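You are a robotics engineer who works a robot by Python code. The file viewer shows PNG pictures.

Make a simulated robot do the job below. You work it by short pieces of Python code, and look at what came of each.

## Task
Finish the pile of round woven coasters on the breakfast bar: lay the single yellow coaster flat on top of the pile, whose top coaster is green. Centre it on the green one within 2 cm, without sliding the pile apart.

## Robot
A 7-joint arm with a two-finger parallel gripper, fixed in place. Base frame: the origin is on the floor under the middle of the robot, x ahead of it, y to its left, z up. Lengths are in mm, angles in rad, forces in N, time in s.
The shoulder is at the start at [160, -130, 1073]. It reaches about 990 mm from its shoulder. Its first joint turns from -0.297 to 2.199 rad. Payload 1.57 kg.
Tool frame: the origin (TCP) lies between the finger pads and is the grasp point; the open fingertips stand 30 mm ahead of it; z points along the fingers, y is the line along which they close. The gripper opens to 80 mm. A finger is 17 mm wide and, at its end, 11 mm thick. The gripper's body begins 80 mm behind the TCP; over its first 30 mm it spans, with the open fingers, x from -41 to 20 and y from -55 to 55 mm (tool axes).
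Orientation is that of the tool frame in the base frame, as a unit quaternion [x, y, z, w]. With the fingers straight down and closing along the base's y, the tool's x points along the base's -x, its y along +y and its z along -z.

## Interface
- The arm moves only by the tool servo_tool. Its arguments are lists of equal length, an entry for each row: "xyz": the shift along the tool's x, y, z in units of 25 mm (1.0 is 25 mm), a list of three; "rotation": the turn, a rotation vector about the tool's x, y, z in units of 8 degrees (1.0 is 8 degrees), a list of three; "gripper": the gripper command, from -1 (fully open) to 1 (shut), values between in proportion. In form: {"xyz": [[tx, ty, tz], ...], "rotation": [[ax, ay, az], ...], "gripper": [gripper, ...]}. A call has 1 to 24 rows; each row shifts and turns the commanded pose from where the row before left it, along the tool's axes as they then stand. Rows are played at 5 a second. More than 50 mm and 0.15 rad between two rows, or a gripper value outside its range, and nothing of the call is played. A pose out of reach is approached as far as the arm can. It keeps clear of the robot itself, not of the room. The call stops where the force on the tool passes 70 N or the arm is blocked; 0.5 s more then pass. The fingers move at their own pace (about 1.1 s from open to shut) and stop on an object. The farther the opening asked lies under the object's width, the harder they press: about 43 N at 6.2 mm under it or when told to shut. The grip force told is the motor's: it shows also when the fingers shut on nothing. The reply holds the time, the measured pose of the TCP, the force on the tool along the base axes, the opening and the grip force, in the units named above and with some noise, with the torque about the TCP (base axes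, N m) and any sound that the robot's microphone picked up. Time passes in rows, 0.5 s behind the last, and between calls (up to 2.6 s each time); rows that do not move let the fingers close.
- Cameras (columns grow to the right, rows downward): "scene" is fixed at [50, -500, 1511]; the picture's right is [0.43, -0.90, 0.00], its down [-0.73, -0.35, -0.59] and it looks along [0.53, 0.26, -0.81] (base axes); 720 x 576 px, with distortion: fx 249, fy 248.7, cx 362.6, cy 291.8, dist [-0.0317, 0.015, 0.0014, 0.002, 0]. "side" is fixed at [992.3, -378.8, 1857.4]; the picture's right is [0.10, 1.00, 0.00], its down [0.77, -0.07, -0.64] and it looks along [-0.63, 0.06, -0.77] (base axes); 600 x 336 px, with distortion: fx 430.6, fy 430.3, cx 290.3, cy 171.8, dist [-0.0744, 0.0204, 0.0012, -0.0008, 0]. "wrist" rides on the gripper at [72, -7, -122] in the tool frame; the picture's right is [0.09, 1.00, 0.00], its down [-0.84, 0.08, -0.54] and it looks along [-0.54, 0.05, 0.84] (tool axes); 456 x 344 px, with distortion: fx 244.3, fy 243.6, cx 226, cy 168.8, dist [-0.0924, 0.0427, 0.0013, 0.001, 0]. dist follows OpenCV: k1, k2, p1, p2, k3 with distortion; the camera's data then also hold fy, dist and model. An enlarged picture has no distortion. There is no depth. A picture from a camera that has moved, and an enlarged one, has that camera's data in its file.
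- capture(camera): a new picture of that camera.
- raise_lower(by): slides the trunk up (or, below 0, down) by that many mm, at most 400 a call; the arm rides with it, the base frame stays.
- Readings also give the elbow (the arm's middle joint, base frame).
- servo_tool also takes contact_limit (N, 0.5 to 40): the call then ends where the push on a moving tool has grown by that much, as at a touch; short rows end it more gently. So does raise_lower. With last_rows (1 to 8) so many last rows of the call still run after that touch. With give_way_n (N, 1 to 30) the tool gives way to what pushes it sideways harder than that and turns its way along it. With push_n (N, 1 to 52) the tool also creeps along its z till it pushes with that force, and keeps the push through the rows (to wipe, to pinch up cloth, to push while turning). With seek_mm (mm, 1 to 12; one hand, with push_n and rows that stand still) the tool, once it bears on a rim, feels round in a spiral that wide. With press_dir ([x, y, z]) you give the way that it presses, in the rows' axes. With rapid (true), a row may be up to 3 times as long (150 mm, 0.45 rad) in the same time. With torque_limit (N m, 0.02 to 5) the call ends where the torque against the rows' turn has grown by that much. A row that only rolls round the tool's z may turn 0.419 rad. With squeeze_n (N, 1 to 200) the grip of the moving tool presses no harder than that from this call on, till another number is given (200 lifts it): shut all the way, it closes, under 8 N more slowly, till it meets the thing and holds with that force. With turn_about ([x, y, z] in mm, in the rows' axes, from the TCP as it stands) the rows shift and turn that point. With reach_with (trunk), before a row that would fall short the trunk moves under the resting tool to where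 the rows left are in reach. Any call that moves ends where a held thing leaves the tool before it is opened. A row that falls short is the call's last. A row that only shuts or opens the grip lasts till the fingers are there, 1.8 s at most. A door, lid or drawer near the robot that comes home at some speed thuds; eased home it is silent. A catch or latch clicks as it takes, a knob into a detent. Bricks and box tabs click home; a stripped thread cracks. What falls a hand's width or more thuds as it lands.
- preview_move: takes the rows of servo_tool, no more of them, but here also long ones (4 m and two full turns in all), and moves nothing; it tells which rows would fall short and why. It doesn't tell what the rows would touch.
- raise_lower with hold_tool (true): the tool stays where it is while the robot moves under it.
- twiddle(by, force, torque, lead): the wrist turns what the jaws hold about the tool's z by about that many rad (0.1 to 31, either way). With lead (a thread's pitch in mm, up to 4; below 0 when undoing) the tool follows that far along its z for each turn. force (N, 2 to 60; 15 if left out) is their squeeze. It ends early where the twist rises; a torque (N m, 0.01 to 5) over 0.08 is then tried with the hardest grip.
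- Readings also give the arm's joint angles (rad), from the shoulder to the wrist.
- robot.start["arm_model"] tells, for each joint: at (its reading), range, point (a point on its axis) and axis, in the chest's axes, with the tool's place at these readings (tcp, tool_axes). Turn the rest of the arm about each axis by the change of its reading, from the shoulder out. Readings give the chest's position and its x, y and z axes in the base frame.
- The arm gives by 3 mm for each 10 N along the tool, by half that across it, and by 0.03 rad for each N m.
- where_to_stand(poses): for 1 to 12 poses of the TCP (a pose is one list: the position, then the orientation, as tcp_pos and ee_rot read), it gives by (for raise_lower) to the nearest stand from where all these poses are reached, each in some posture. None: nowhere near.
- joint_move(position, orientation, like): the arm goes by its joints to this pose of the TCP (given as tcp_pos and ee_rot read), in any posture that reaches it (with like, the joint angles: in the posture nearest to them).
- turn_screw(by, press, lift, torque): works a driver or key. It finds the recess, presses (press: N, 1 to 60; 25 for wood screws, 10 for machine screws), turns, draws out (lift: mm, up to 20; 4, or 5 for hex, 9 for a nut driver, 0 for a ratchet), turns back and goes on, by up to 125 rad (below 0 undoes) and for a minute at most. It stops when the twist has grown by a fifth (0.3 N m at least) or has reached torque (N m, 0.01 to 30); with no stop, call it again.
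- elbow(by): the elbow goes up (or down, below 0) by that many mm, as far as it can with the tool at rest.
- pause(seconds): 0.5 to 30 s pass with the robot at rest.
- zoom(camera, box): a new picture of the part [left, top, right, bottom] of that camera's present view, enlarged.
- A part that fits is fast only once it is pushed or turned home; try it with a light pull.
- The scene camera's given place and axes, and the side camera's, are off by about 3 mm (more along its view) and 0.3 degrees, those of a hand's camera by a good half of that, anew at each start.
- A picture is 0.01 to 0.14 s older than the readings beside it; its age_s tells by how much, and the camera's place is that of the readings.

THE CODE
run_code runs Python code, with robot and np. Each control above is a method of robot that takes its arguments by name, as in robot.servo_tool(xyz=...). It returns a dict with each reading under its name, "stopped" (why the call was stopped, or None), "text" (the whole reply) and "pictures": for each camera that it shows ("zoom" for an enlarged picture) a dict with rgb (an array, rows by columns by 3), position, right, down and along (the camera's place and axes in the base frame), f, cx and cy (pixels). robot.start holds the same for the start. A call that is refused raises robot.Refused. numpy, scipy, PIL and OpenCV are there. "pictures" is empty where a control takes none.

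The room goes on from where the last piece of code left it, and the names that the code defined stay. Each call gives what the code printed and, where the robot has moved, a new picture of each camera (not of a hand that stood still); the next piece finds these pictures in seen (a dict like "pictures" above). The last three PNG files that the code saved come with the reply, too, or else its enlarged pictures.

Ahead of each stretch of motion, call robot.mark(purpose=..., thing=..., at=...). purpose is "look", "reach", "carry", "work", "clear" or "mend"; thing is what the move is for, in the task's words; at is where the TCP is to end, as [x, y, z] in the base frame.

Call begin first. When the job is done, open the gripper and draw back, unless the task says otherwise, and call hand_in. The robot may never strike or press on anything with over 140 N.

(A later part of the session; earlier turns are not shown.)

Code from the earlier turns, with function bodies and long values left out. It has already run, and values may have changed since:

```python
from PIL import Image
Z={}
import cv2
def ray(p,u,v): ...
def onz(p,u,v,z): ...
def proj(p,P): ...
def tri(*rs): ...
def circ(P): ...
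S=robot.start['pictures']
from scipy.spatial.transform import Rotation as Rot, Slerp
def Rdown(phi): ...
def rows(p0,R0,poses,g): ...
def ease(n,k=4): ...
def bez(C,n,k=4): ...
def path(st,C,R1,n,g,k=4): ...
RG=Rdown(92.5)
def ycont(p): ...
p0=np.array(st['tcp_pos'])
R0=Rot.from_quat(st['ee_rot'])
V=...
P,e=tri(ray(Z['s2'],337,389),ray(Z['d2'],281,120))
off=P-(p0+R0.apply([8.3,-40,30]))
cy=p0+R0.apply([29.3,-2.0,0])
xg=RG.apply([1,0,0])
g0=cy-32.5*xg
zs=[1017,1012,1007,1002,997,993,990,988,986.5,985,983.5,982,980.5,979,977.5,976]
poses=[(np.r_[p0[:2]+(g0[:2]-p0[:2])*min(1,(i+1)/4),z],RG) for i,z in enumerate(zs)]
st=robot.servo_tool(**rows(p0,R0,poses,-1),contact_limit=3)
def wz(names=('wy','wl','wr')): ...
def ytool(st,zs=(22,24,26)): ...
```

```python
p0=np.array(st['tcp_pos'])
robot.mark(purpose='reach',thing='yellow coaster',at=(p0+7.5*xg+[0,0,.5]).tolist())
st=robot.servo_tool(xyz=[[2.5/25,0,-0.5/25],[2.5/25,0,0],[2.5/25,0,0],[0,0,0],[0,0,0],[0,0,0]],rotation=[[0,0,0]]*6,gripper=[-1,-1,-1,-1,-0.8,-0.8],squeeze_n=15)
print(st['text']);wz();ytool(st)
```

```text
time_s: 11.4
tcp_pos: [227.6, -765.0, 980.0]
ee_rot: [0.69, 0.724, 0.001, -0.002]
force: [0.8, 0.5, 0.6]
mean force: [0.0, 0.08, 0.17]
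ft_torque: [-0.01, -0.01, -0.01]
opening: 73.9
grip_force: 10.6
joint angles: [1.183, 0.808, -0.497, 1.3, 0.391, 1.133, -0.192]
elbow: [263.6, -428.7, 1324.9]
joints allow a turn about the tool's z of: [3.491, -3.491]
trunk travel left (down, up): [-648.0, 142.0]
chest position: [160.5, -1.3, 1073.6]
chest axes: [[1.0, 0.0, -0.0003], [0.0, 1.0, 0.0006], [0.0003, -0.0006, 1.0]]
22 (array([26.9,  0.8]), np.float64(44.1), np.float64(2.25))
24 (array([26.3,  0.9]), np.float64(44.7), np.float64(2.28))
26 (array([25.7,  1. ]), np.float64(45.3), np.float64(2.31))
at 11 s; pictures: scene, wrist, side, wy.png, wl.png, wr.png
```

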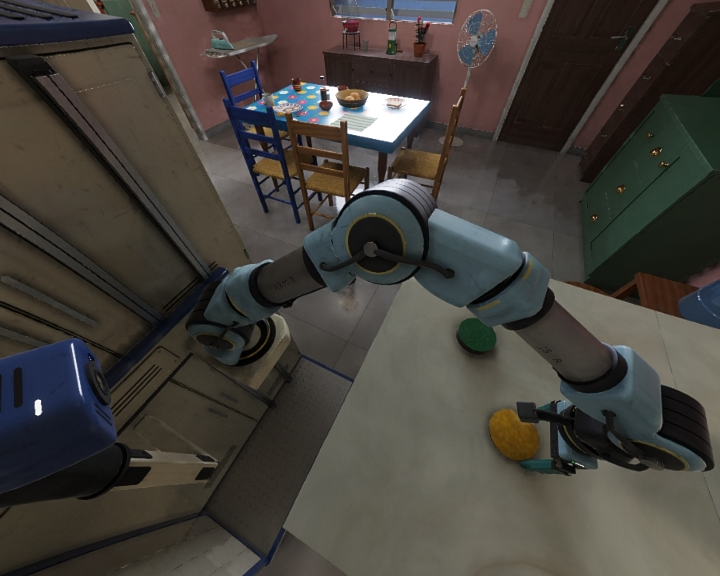

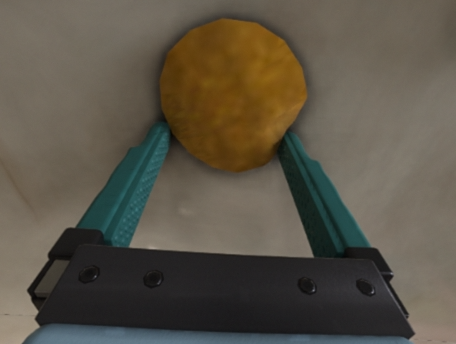

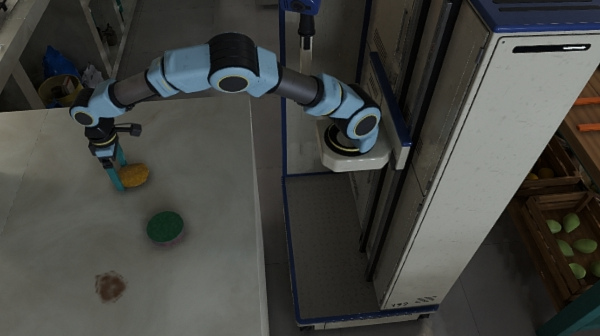

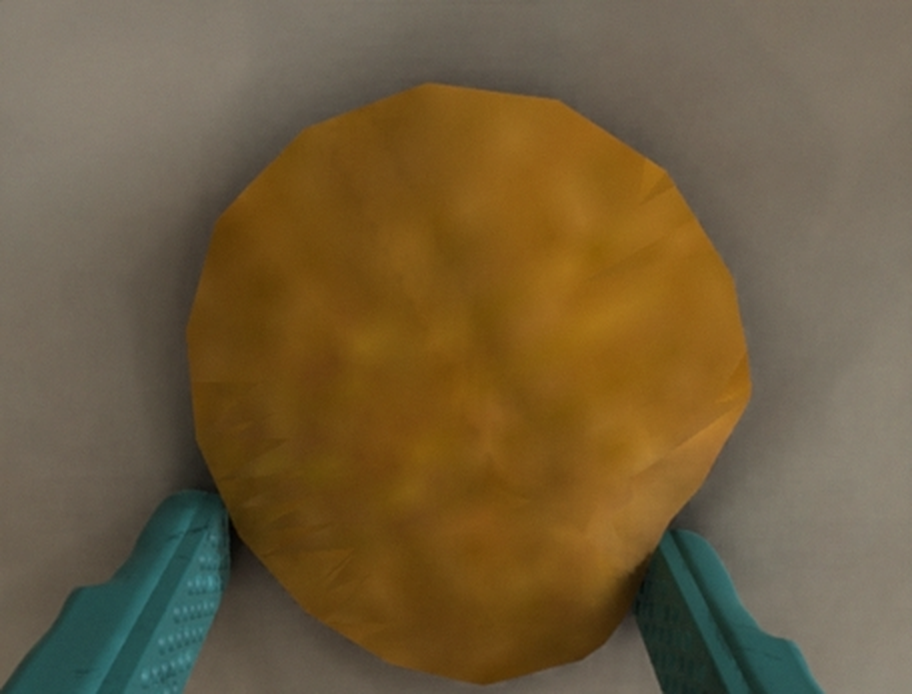

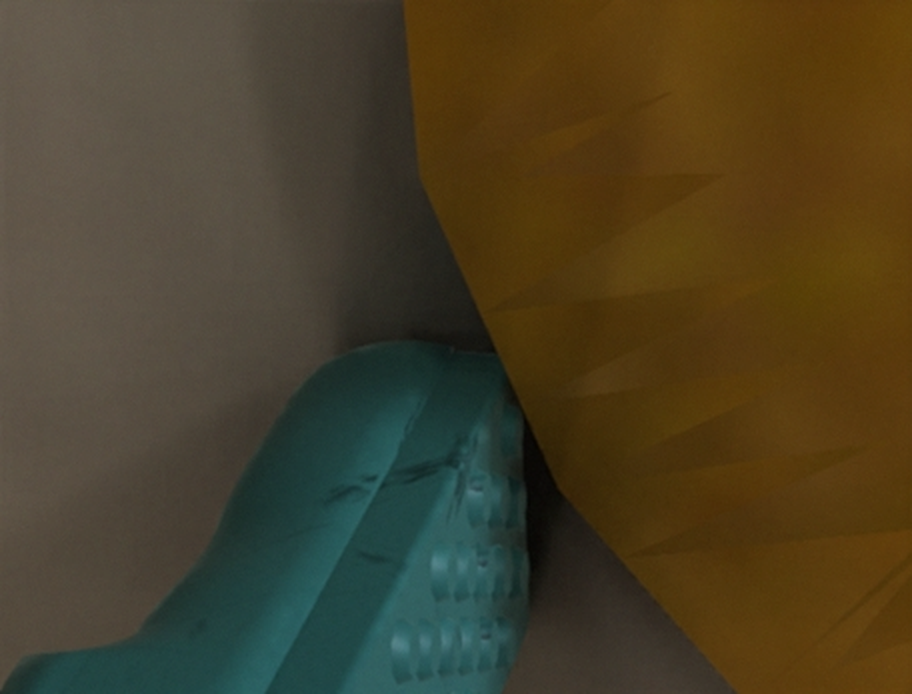

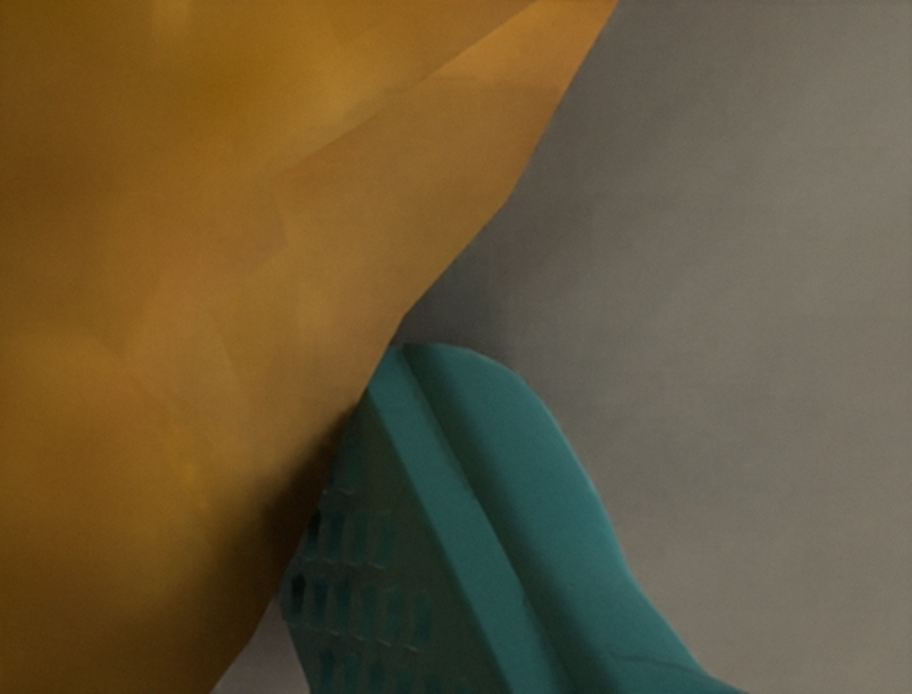

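```python
def fz(P,hs=50,hd=32):
    for n,c,h in [('s2','scene',hs),('d2','side',hd)]:
        u,v=proj(S[c],P)[0];asp=1.25 if c=='scene' else 1.6
        p=robot.zoom(camera=c,box=[int(u-h*asp),int(v-h),int(u+h*asp),int(v+h)])['pictures']['zoom'];Z[n]=p
        im=Image.fromarray(np.clip(p['rgb']*1.7,0,255).astype(np.uint8));im.resize((int(im.width*1.5),int(im.height*1.5)),Image.LANCZOS).save(n+'.png')
fz([228,-742,968],42,26)
```

```text
at 11 s; pictures: s2.png, d2.png
```

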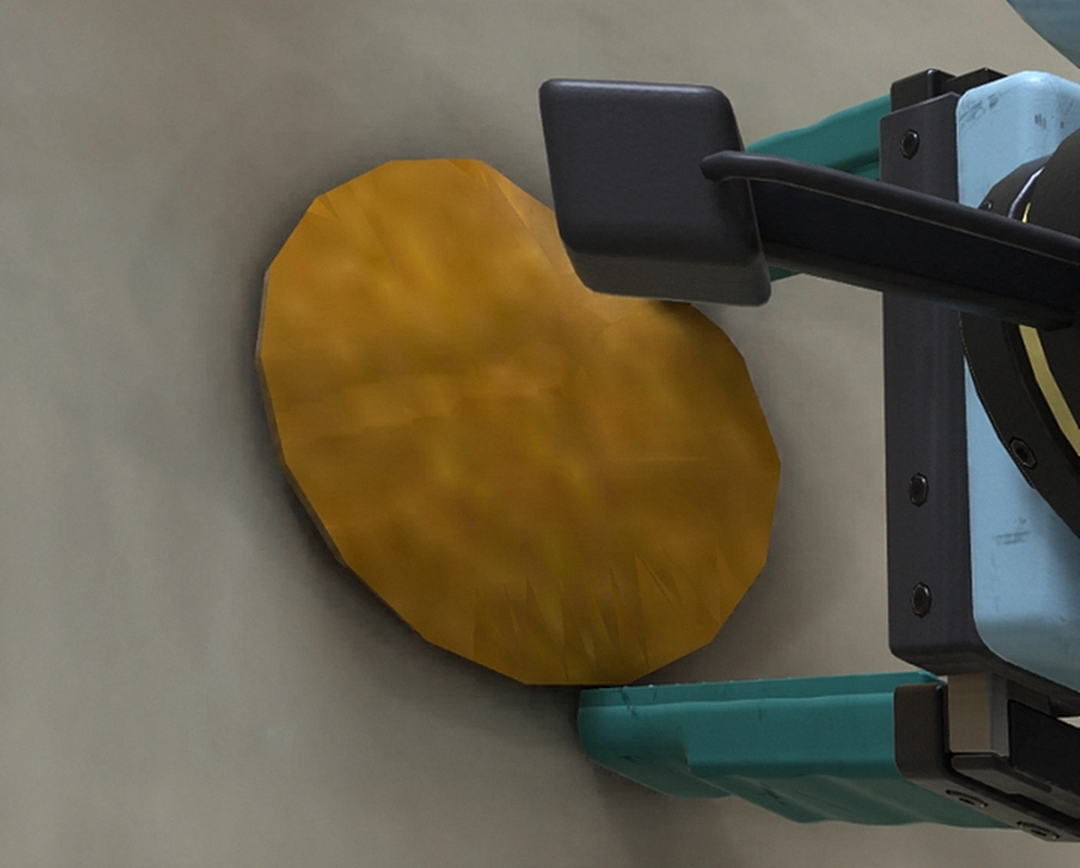

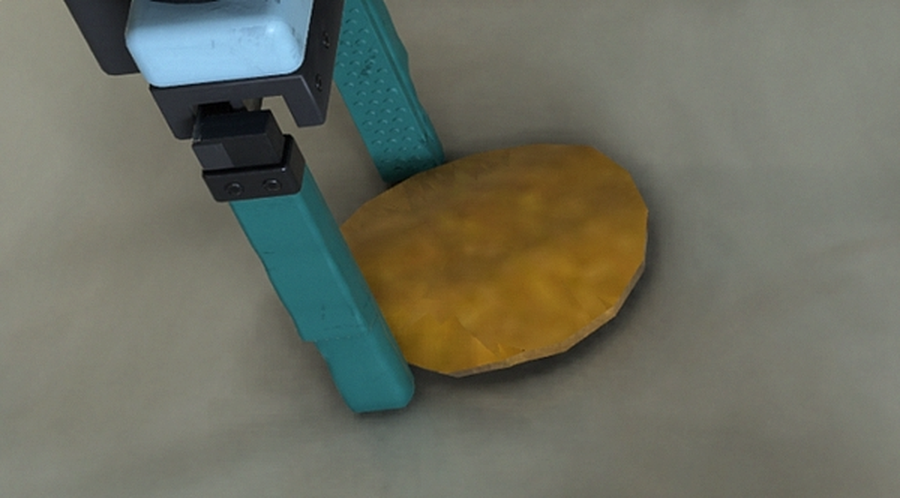

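```python
p0=np.array(st['tcp_pos'])
robot.mark(purpose='carry',thing='yellow coaster',at=[408,-658,1001])
a=path(st,[p0+[0,0,35],p0+[15,9,48]],RG,8,-0.8,k=3)
st=robot.servo_tool(**a);print(st['text']);wz(['wy']);ytool(st)
fz(np.array(st['tcp_pos'])+[0,25,-20],50,30)
```

```text
time_s: 13.4
tcp_pos: [242.3, -755.4, 1028.8]
ee_rot: [0.694, 0.72, 0.0, 0.003]
force: [1.1, -0.3, 0.1]
ft_torque: [-0.01, -0.08, -0.02]
opening: 73.9
grip_force: 10.2
joint angles: [1.148, 0.738, -0.511, 1.29, 0.365, 1.201, -0.145]
elbow: [264.1, -406.9, 1345.4]
joints allow a turn about the tool's z of: [3.491, -3.665]
trunk travel left (down, up): [-648.0, 142.0]
chest position: [160.5, -1.2, 1073.6]
chest axes: [[1.0, 0.0, -0.0003], [0.0, 1.0, 0.0006], [0.0003, -0.0006, 1.0]]
22 (array([26. ,  1.3]), np.float64(44.3), np.float64(2.3))
24 (array([25.3,  1.4]), np.float64(44.9), np.float64(2.33))
26 (array([24.7,  1.5]), np.float64(45.6), np.float64(2.36))
at 13 s; pictures: scene, wrist, side, wy.png, s2.png, d2.png
```

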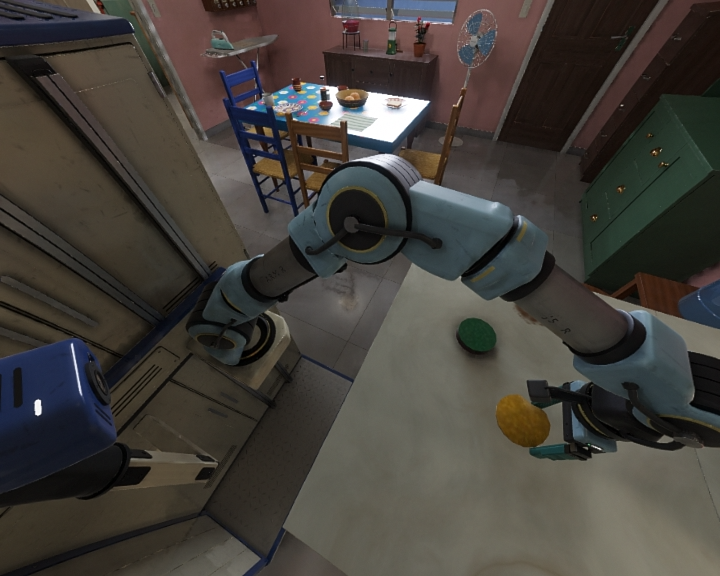

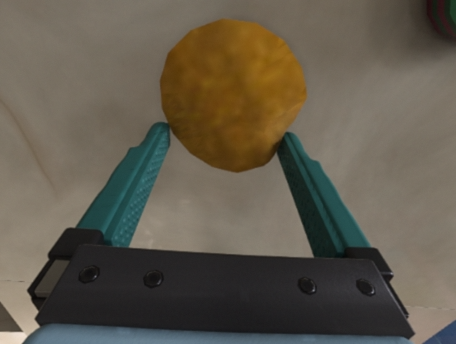

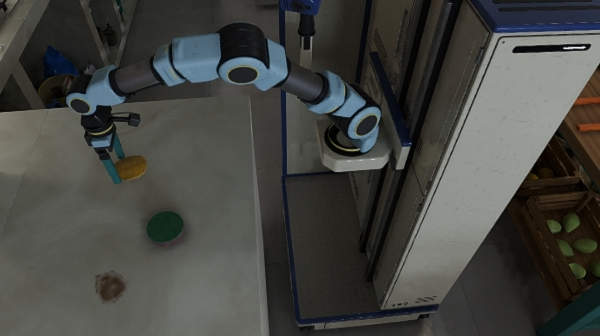

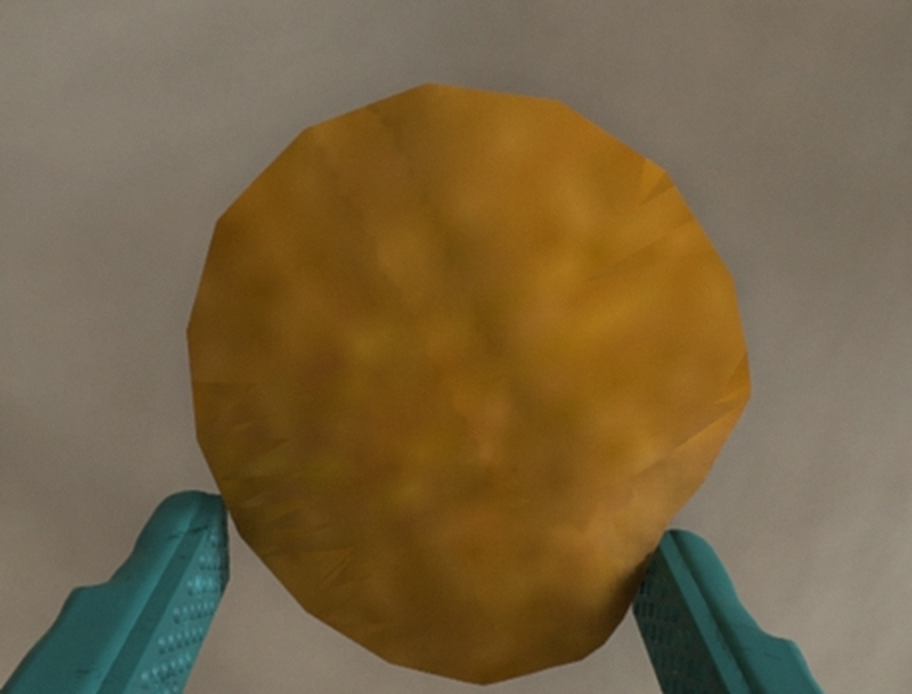

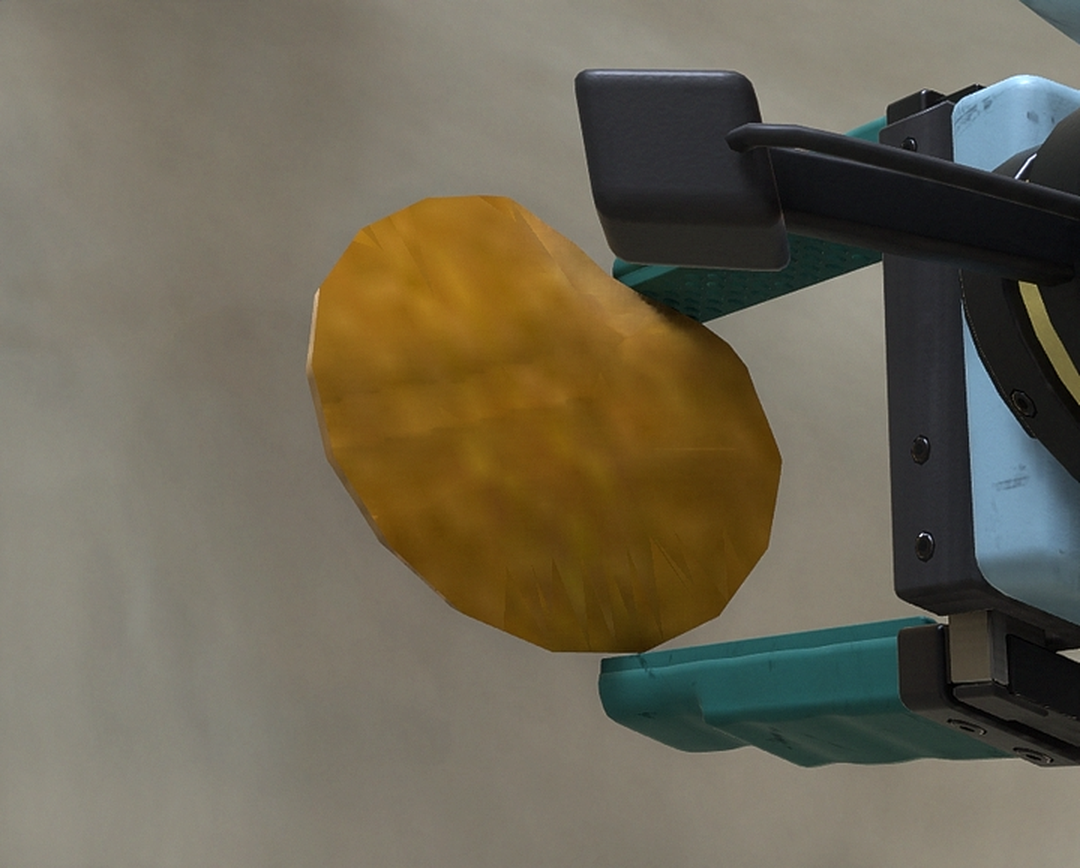

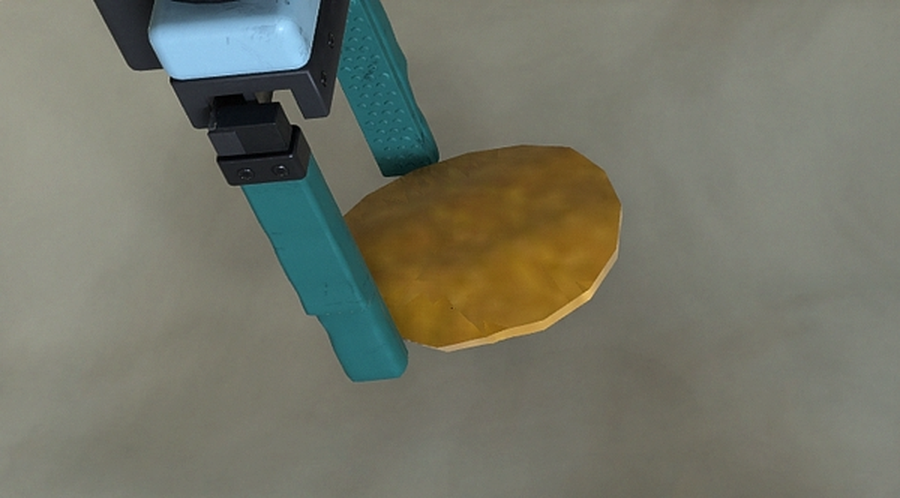

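```python
p0=np.array(st['tcp_pos'])
T=np.array([406.5,-632,0])-26*xg
robot.mark(purpose='carry',thing='yellow coaster',at=[float(T[0]),float(T[1]),1002])
a=path(st,[T+[-40,-22,1036],T+[0,0,1036],T+[0,0,1009]],RG,14,-0.8,k=5)
st=robot.servo_tool(**a);print(st['text']);wz(['wy']);ytool(st)
fz([409,-632,982],36,28)
```

```text
time_s: 14.7
tcp_pos: [289.6, -728.3, 1033.0]
ee_rot: [0.694, 0.72, -0.001, 0.003]
force: [0.4, 0.1, 0.1]
ft_torque: [-0.01, -0.02, -0.01]
opening: 71.3
grip_force: 0.1
joint angles: [1.044, 0.682, -0.513, 1.381, 0.346, 1.161, -0.063]
elbow: [283.3, -382.9, 1363.7]
joints allow a turn about the tool's z of: [3.491, -3.84]
trunk travel left (down, up): [-648.0, 142.0]
chest position: [160.6, -1.1, 1073.6]
chest axes: [[1.0, -0.0003, -0.0004], [0.0003, 1.0, 0.0004], [0.0004, -0.0004, 1.0]]
stopped in row 5: the held thing left the tool; the commanded pose is now the measured one
22 (array([ 67.1, -21.3]), np.float64(26.7), np.float64(5.69))
24 (array([ 67. , -21.6]), np.float64(27.1), np.float64(5.77))
26 (array([ 66.9, -21.8]), np.float64(27.5), np.float64(5.85))
at 15 s; pictures: scene, wrist, side, wy.png, s2.png, d2.png
```

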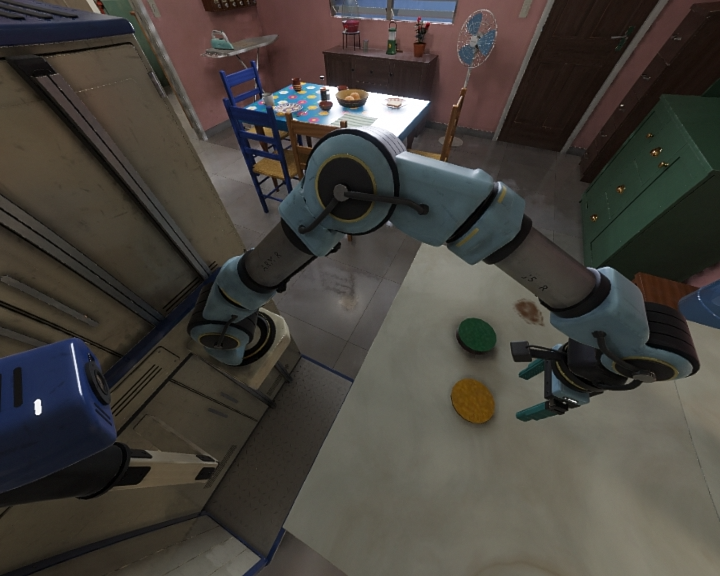

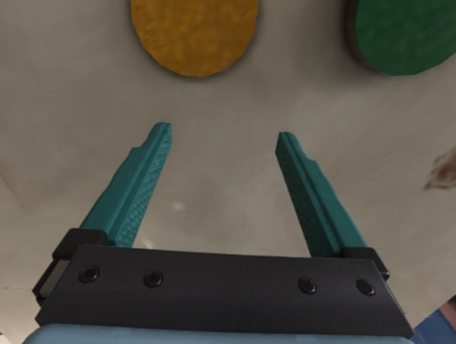

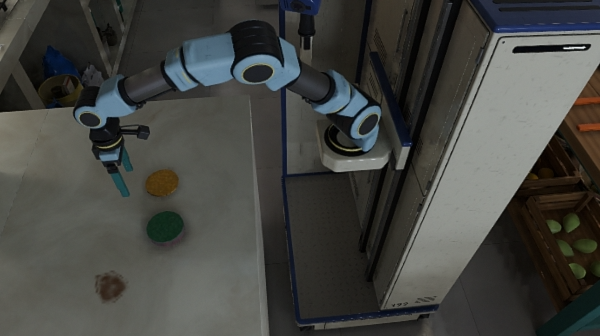

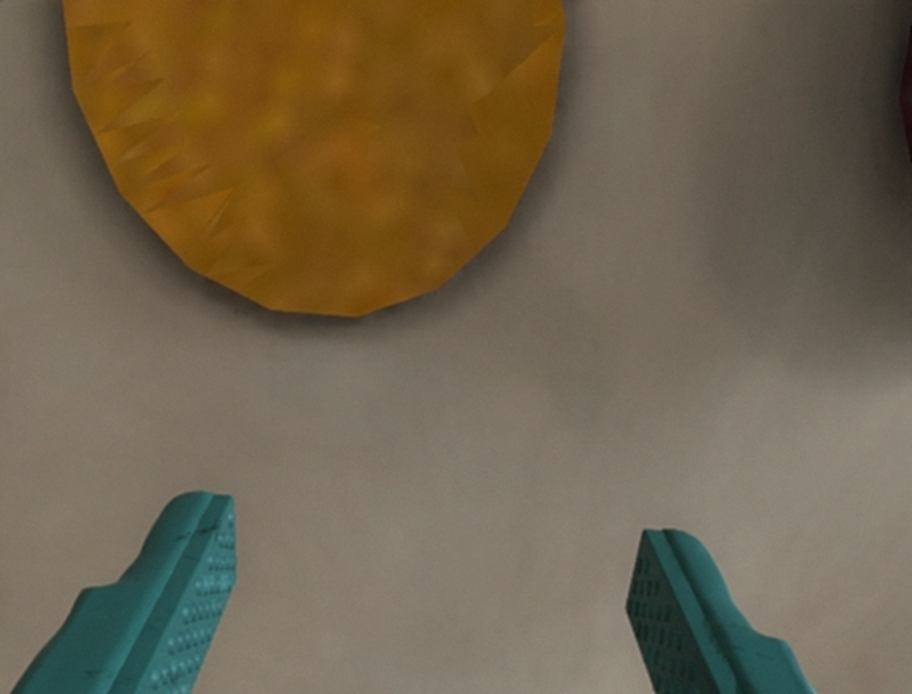

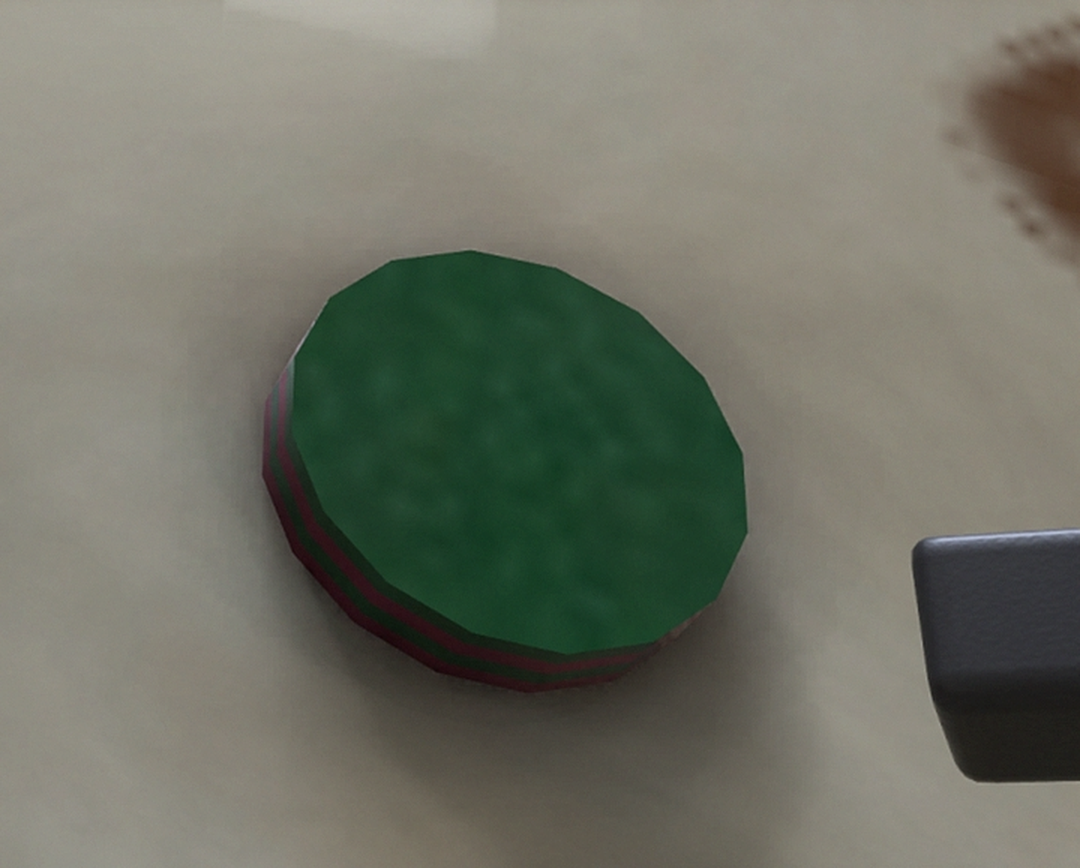

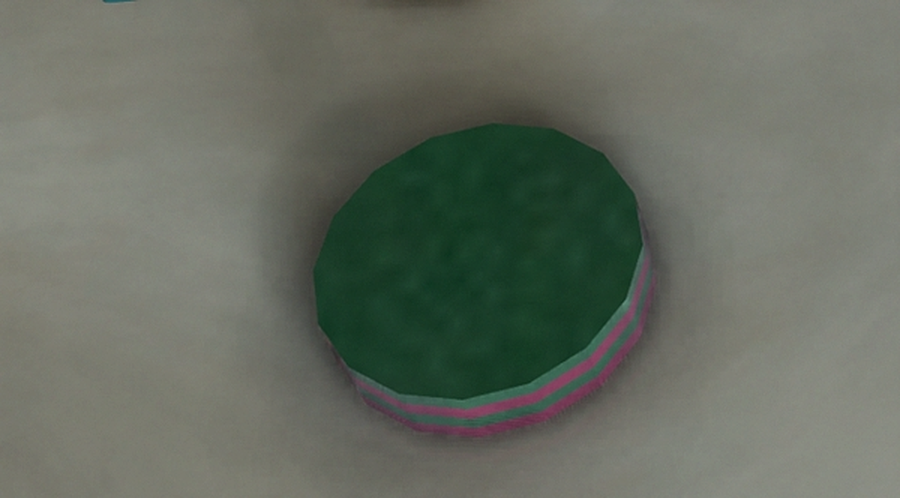

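```python
fz([262,-652,964],34,24)
p=robot.zoom(camera='wrist',box=[120,0,270,100])['pictures']['zoom'];Z['w3']=p
Image.fromarray(np.clip(p['rgb']*1.6,0,255).astype(np.uint8)).resize((912,694),Image.LANCZOS).save('w3.png')
for n in ['s2','d2']:
    c=ycont(Z[n]);print(n,circ(np.array([onz(Z[n],u,v,964) for u,v in c])))
c=ycont(p);c=c[c[:,1]>12];print(circ(np.array([onz(p,u,v,955) for u,v in c])))
```

```text
s2 (array([ 259.3, -652.4]), np.float64(43.9), np.float64(0.47))
d2 (array([ 261.3, -650.3]), np.float64(44.9), np.float64(0.92))
(array([ 258.5, -654.3]), np.float64(44.3), np.float64(0.25))
at 15 s; pictures: s2.png, d2.png, w3.png
```

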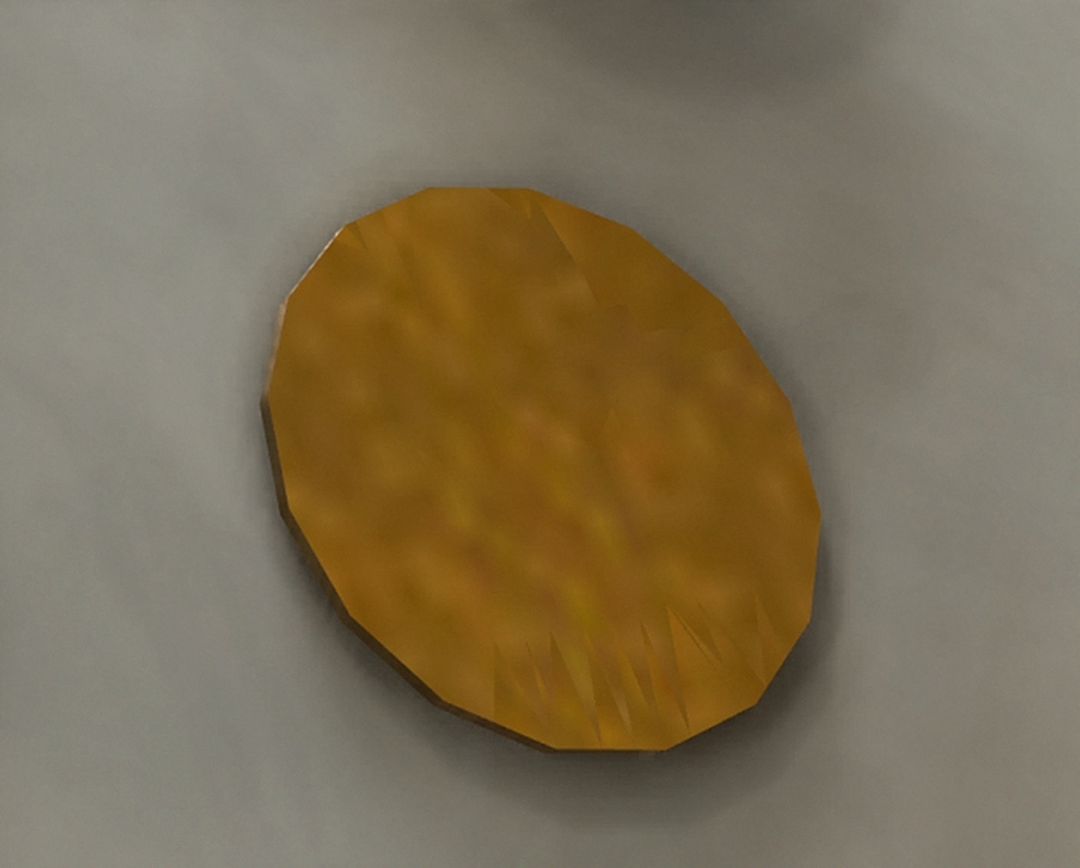

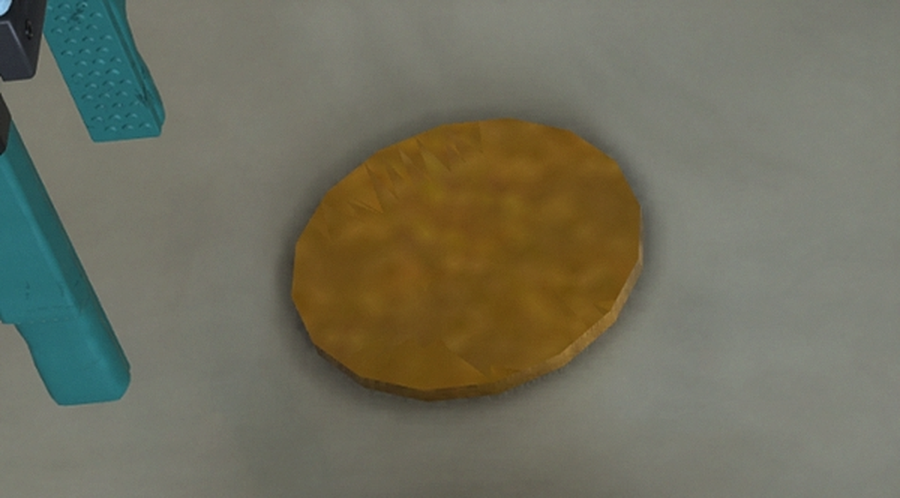

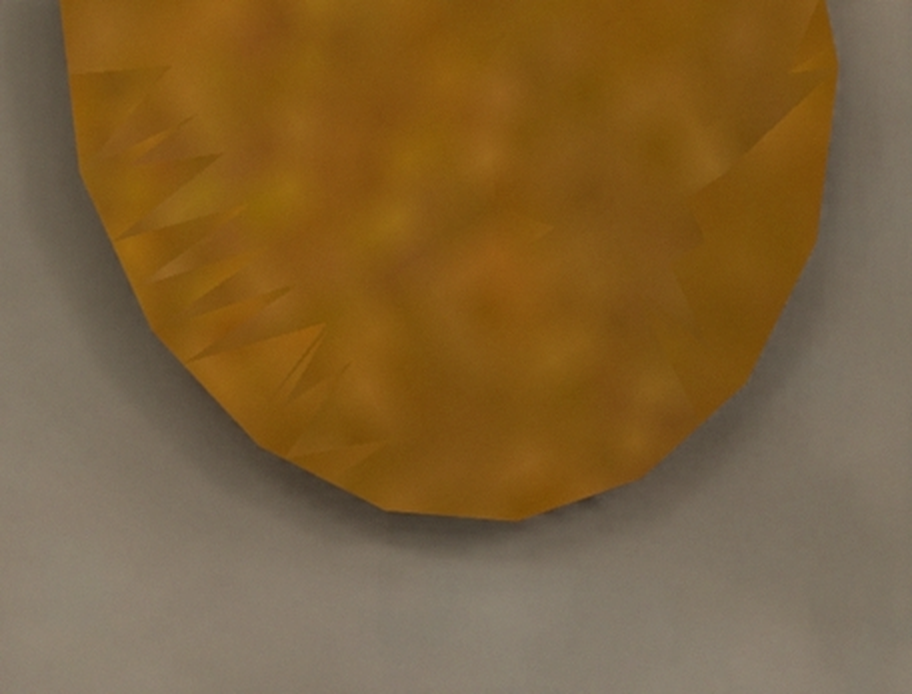

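```python
V=[(430,187),(527,188),(630,228),(722,302),(791,403),(821,516),(811,620),(757,703),(664,750),(555,748),(445,701),(350,612),(289,502),(269,398),(287,301),(345,226)]
P=np.array([onz(Z['s2'],u/1.5,v/1.5,964) for u,v in V]);c,r,s=circ(P);a=np.arctan2(P[:,1]-c[1],P[:,0]-c[0])
va=np.degrees(np.angle(np.exp(16j*a).mean())/16);print(c,r,va)
phi=90+va if va<2 else 90+va-22.5
RP=Rdown(phi)
p0=np.array(st['tcp_pos']);C=np.array([257.8,-655.2,0])
robot.mark(purpose='mend',thing='yellow coaster',at=[257.8,-655.2,985])
a=path(st,[C+[0,0,1025],C+[0,0,992]],RP,9,-0.875,k=3)
st=robot.servo_tool(**a);print(st['text'])
def wz2():
    p=robot.zoom(camera='wrist',box=[100,40,350,250])['pictures']['zoom']; Z['wy']=p
    Image.fromarray(np.clip(p['rgb']*1.4,0,255).astype(np.uint8)).resize((p['rgb'].shape[1]*2,p['rgb'].shape[0]*2),Image.LANCZOS).save('wy.png')
wz2();ytool(st,(35,37,39))
```

```text
[ 260.  -652.9] 44.1 -8.783874013034685
time_s: 16.9
tcp_pos: [258.3, -654.0, 989.5]
ee_rot: [0.759, 0.651, -0.001, 0.0]
force: [-0.1, 0.3, 0.1]
ft_torque: [0.0, -0.03, 0.0]
opening: 75.2
grip_force: 0.0
joint angles: [0.976, 0.562, -0.562, 1.742, 0.358, 0.941, 0.044]
elbow: [278.7, -343.3, 1392.6]
joints allow a turn about the tool's z of: [3.491, -4.014]
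trunk travel left (down, up): [-648.0, 142.0]
chest position: [160.5, -1.1, 1073.6]
chest axes: [[1.0, 0.0, -0.0003], [0.0, 1.0, 0.0005], [0.0003, -0.0005, 1.0]]
35 (array([0.3, 1. ]), np.float64(43.4), np.float64(1.56))
37 (array([-0.6,  1.1]), np.float64(44.0), np.float64(1.58))
39 (array([-1.6,  1.1]), np.float64(44.5), np.float64(1.6))
at 17 s; pictures: scene, wrist, side, wy.png
```

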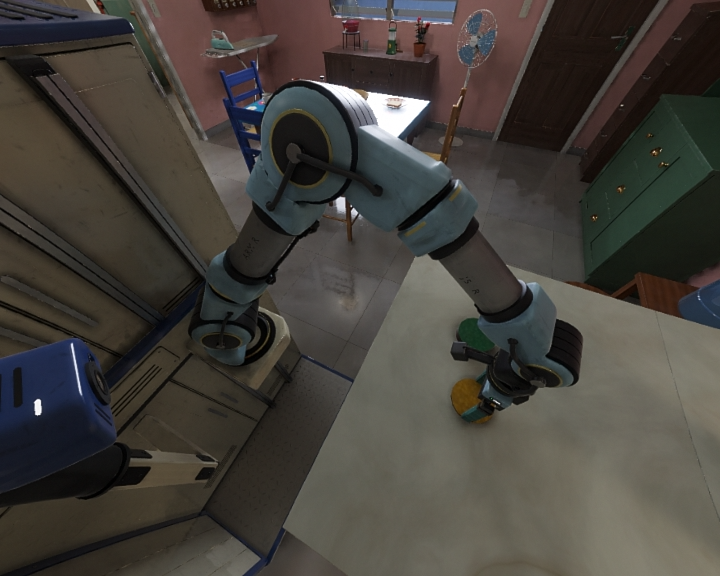

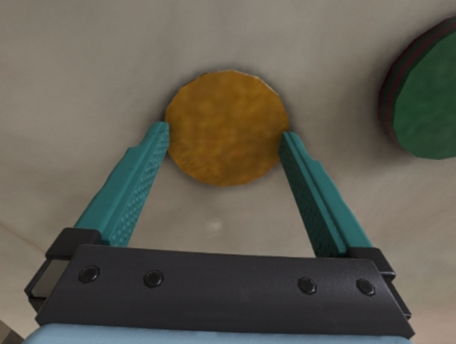

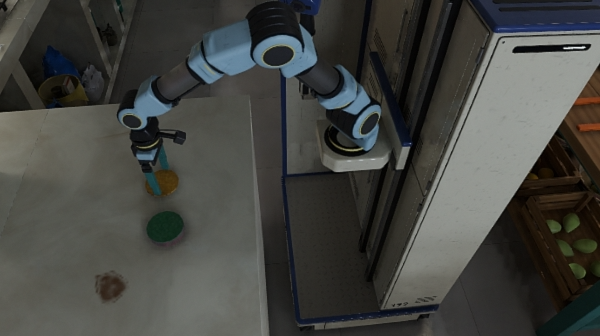

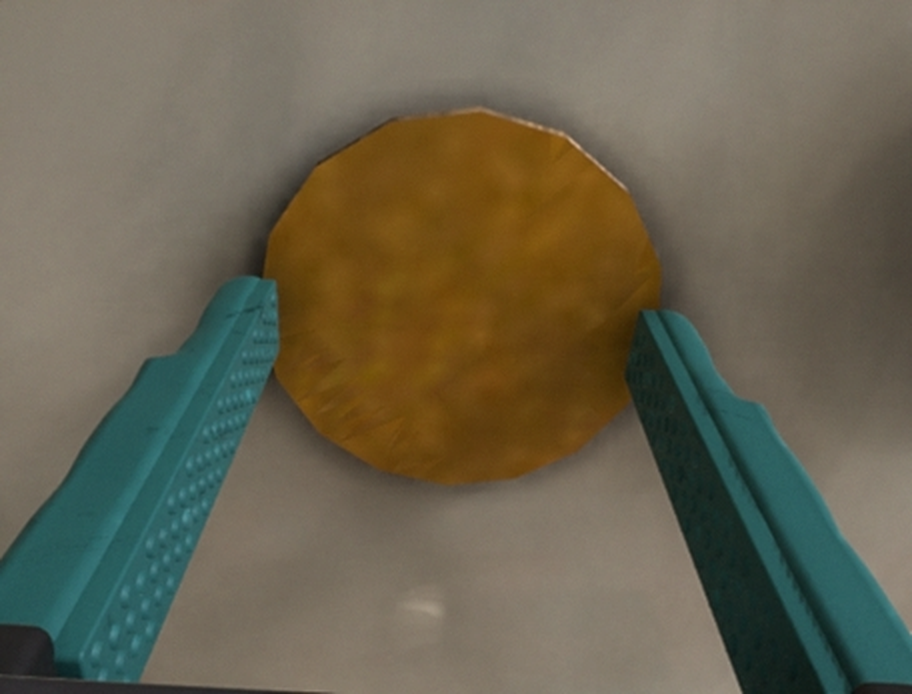

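```python
G=lambda w:1-2*w/80
robot.mark(purpose='mend',thing='yellow coaster',at=[258.5,-654,984])
g=[G(75)]*6+[G(48)]*2
st=robot.servo_tool(xyz=[[0,0.5/25,3/25]]+[[0,0,0]]*7,rotation=[[0,0,0]]*8,gripper=g,push_n=20,squeeze_n=35)
print(st['text']);wz2();fz([262,-652,972],34,24)
```

```text
time_s: 19.4
tcp_pos: [258.4, -653.6, 984.9]
ee_rot: [0.76, 0.65, -0.001, 0.002]
force: [2.0, 0.4, 21.2]
mean force: [0.09, 2.45, 19.06]
ft_torque: [0.1, 0.04, 0.03]
opening: 48.2
grip_force: 3.1
joint angles: [0.981, 0.572, -0.557, 1.742, 0.365, 0.93, 0.04]
elbow: [280.0, -345.9, 1395.5]
joints allow a turn about the tool's z of: [3.491, -4.014]
trunk travel left (down, up): [-648.0, 142.0]
chest position: [161.1, 0.8, 1073.4]
chest axes: [[1.0, 0.0, -0.0001], [0.0, 1.0, -0.0002], [0.0001, 0.0002, 1.0]]
at 19 s; pictures: scene, wrist, side, wy.png, s2.png, d2.png
```

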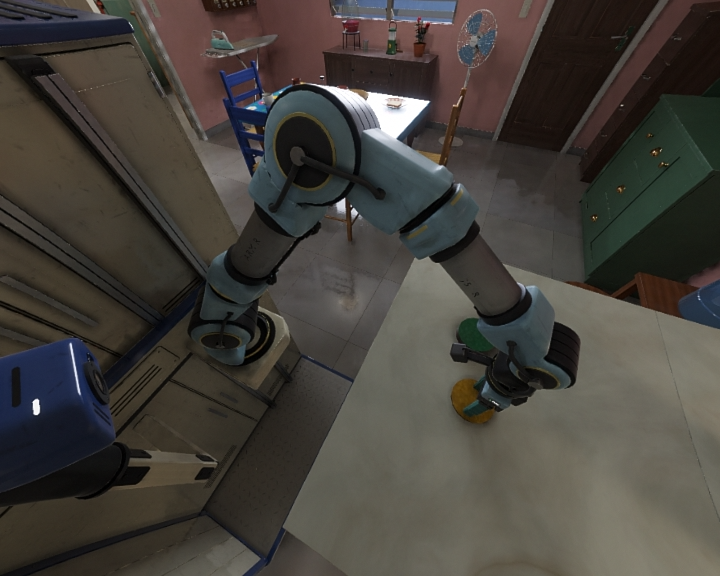

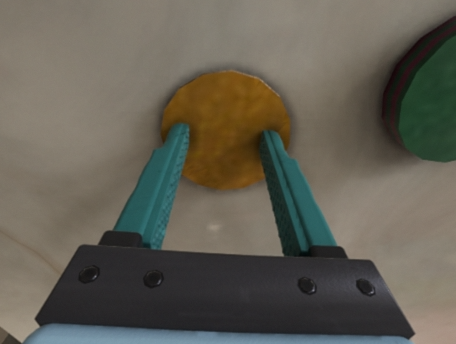

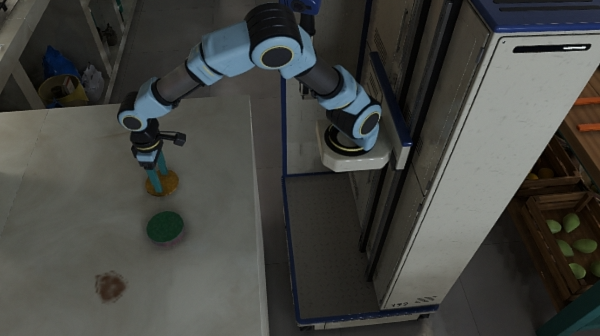

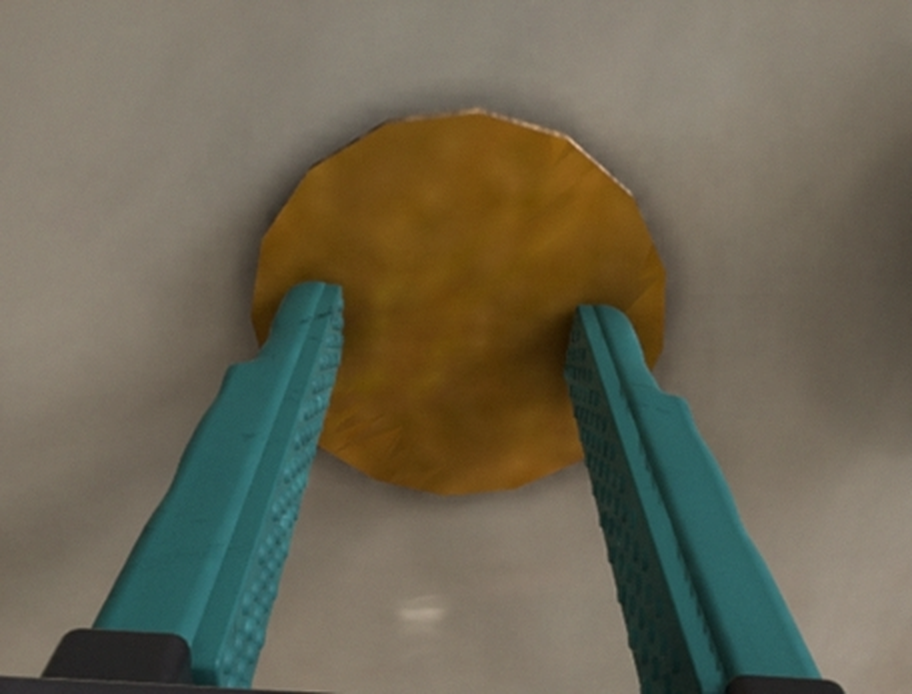

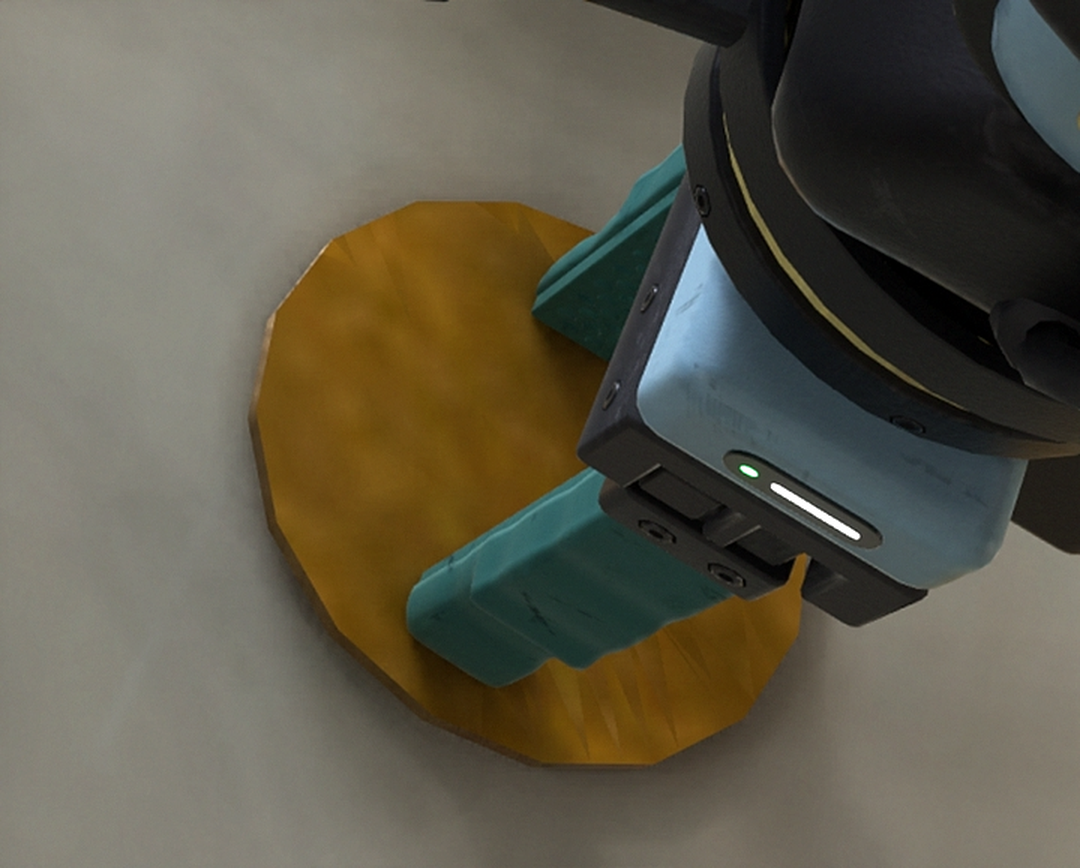

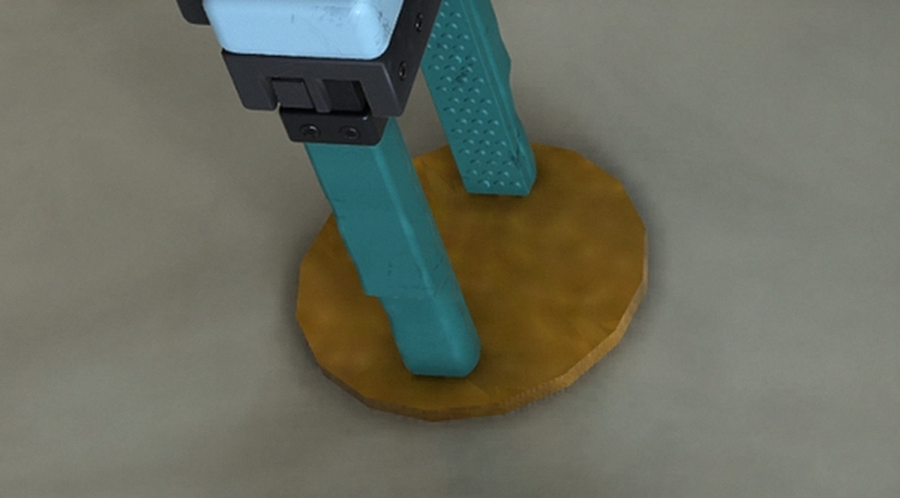

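```python
def rfit(P,it=6):
    m=np.ones(len(P),bool)
    for i in range(it):
        c,r,s=circ(P[m]);d=np.linalg.norm(P[:,:2]-c,axis=1)-r;m=d>-max(0.7,1.0*s)
    return circ(P[m])
c=ycont(Z['wy']);print('yellow',rfit(np.array([onz(Z['wy'],u,v,955) for u,v in c])))
p=robot.zoom(camera='wrist',box=[330,10,456,175])['pictures']['zoom'];Z['w3']=p
Image.fromarray(np.clip(p['rgb']*1.8,0,255).astype(np.uint8)).resize((p['rgb'].shape[1]*2,p['rgb'].shape[0]*2),Image.LANCZOS).save('w3.png')
h=cv2.cvtColor(p['rgb'],cv2.COLOR_RGB2HSV)
for z in (968,970,972):
    uv=proj(p,np.array([[406.5+44.5*np.cos(a),-632+44.5*np.sin(a),z] for a in np.radians(np.arange(112.5,270,22.5))]));print(z,(uv*2).round().tolist())
RL=Rdown(2.5)
print(robot.preview_move(**rows(st['tcp_pos'],Rot.from_quat(st['ee_rot']),[([290,-651,995],RL),([285,-651,980],RL),([290,-651,1008],RL),([432,-631,1008],RL),([432,-631,1001],RL),([450,-631,1100],RL)],-1))['text'])
```

```text
yellow (array([ 259.4, -655. ]), np.float64(44.3), np.float64(0.28))
968 [[967.0, 53.0], [811.0, 151.0], [693.0, 276.0], [627.0, 401.0], [614.0, 509.0], [647.0, 587.0], [716.0, 634.0]]
970 [[982.0, 54.0], [823.0, 153.0], [703.0, 279.0], [636.0, 406.0], [622.0, 514.0], [655.0, 593.0], [724.0, 640.0]]
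972 [[997.0, 54.0], [836.0, 154.0], [713.0, 282.0], [644.0, 410.0], [630.0, 519.0], [663.0, 599.0], [733.0, 646.0]]
every row is in reach
at 19 s; pictures: scene, wrist, side, w3.png
```

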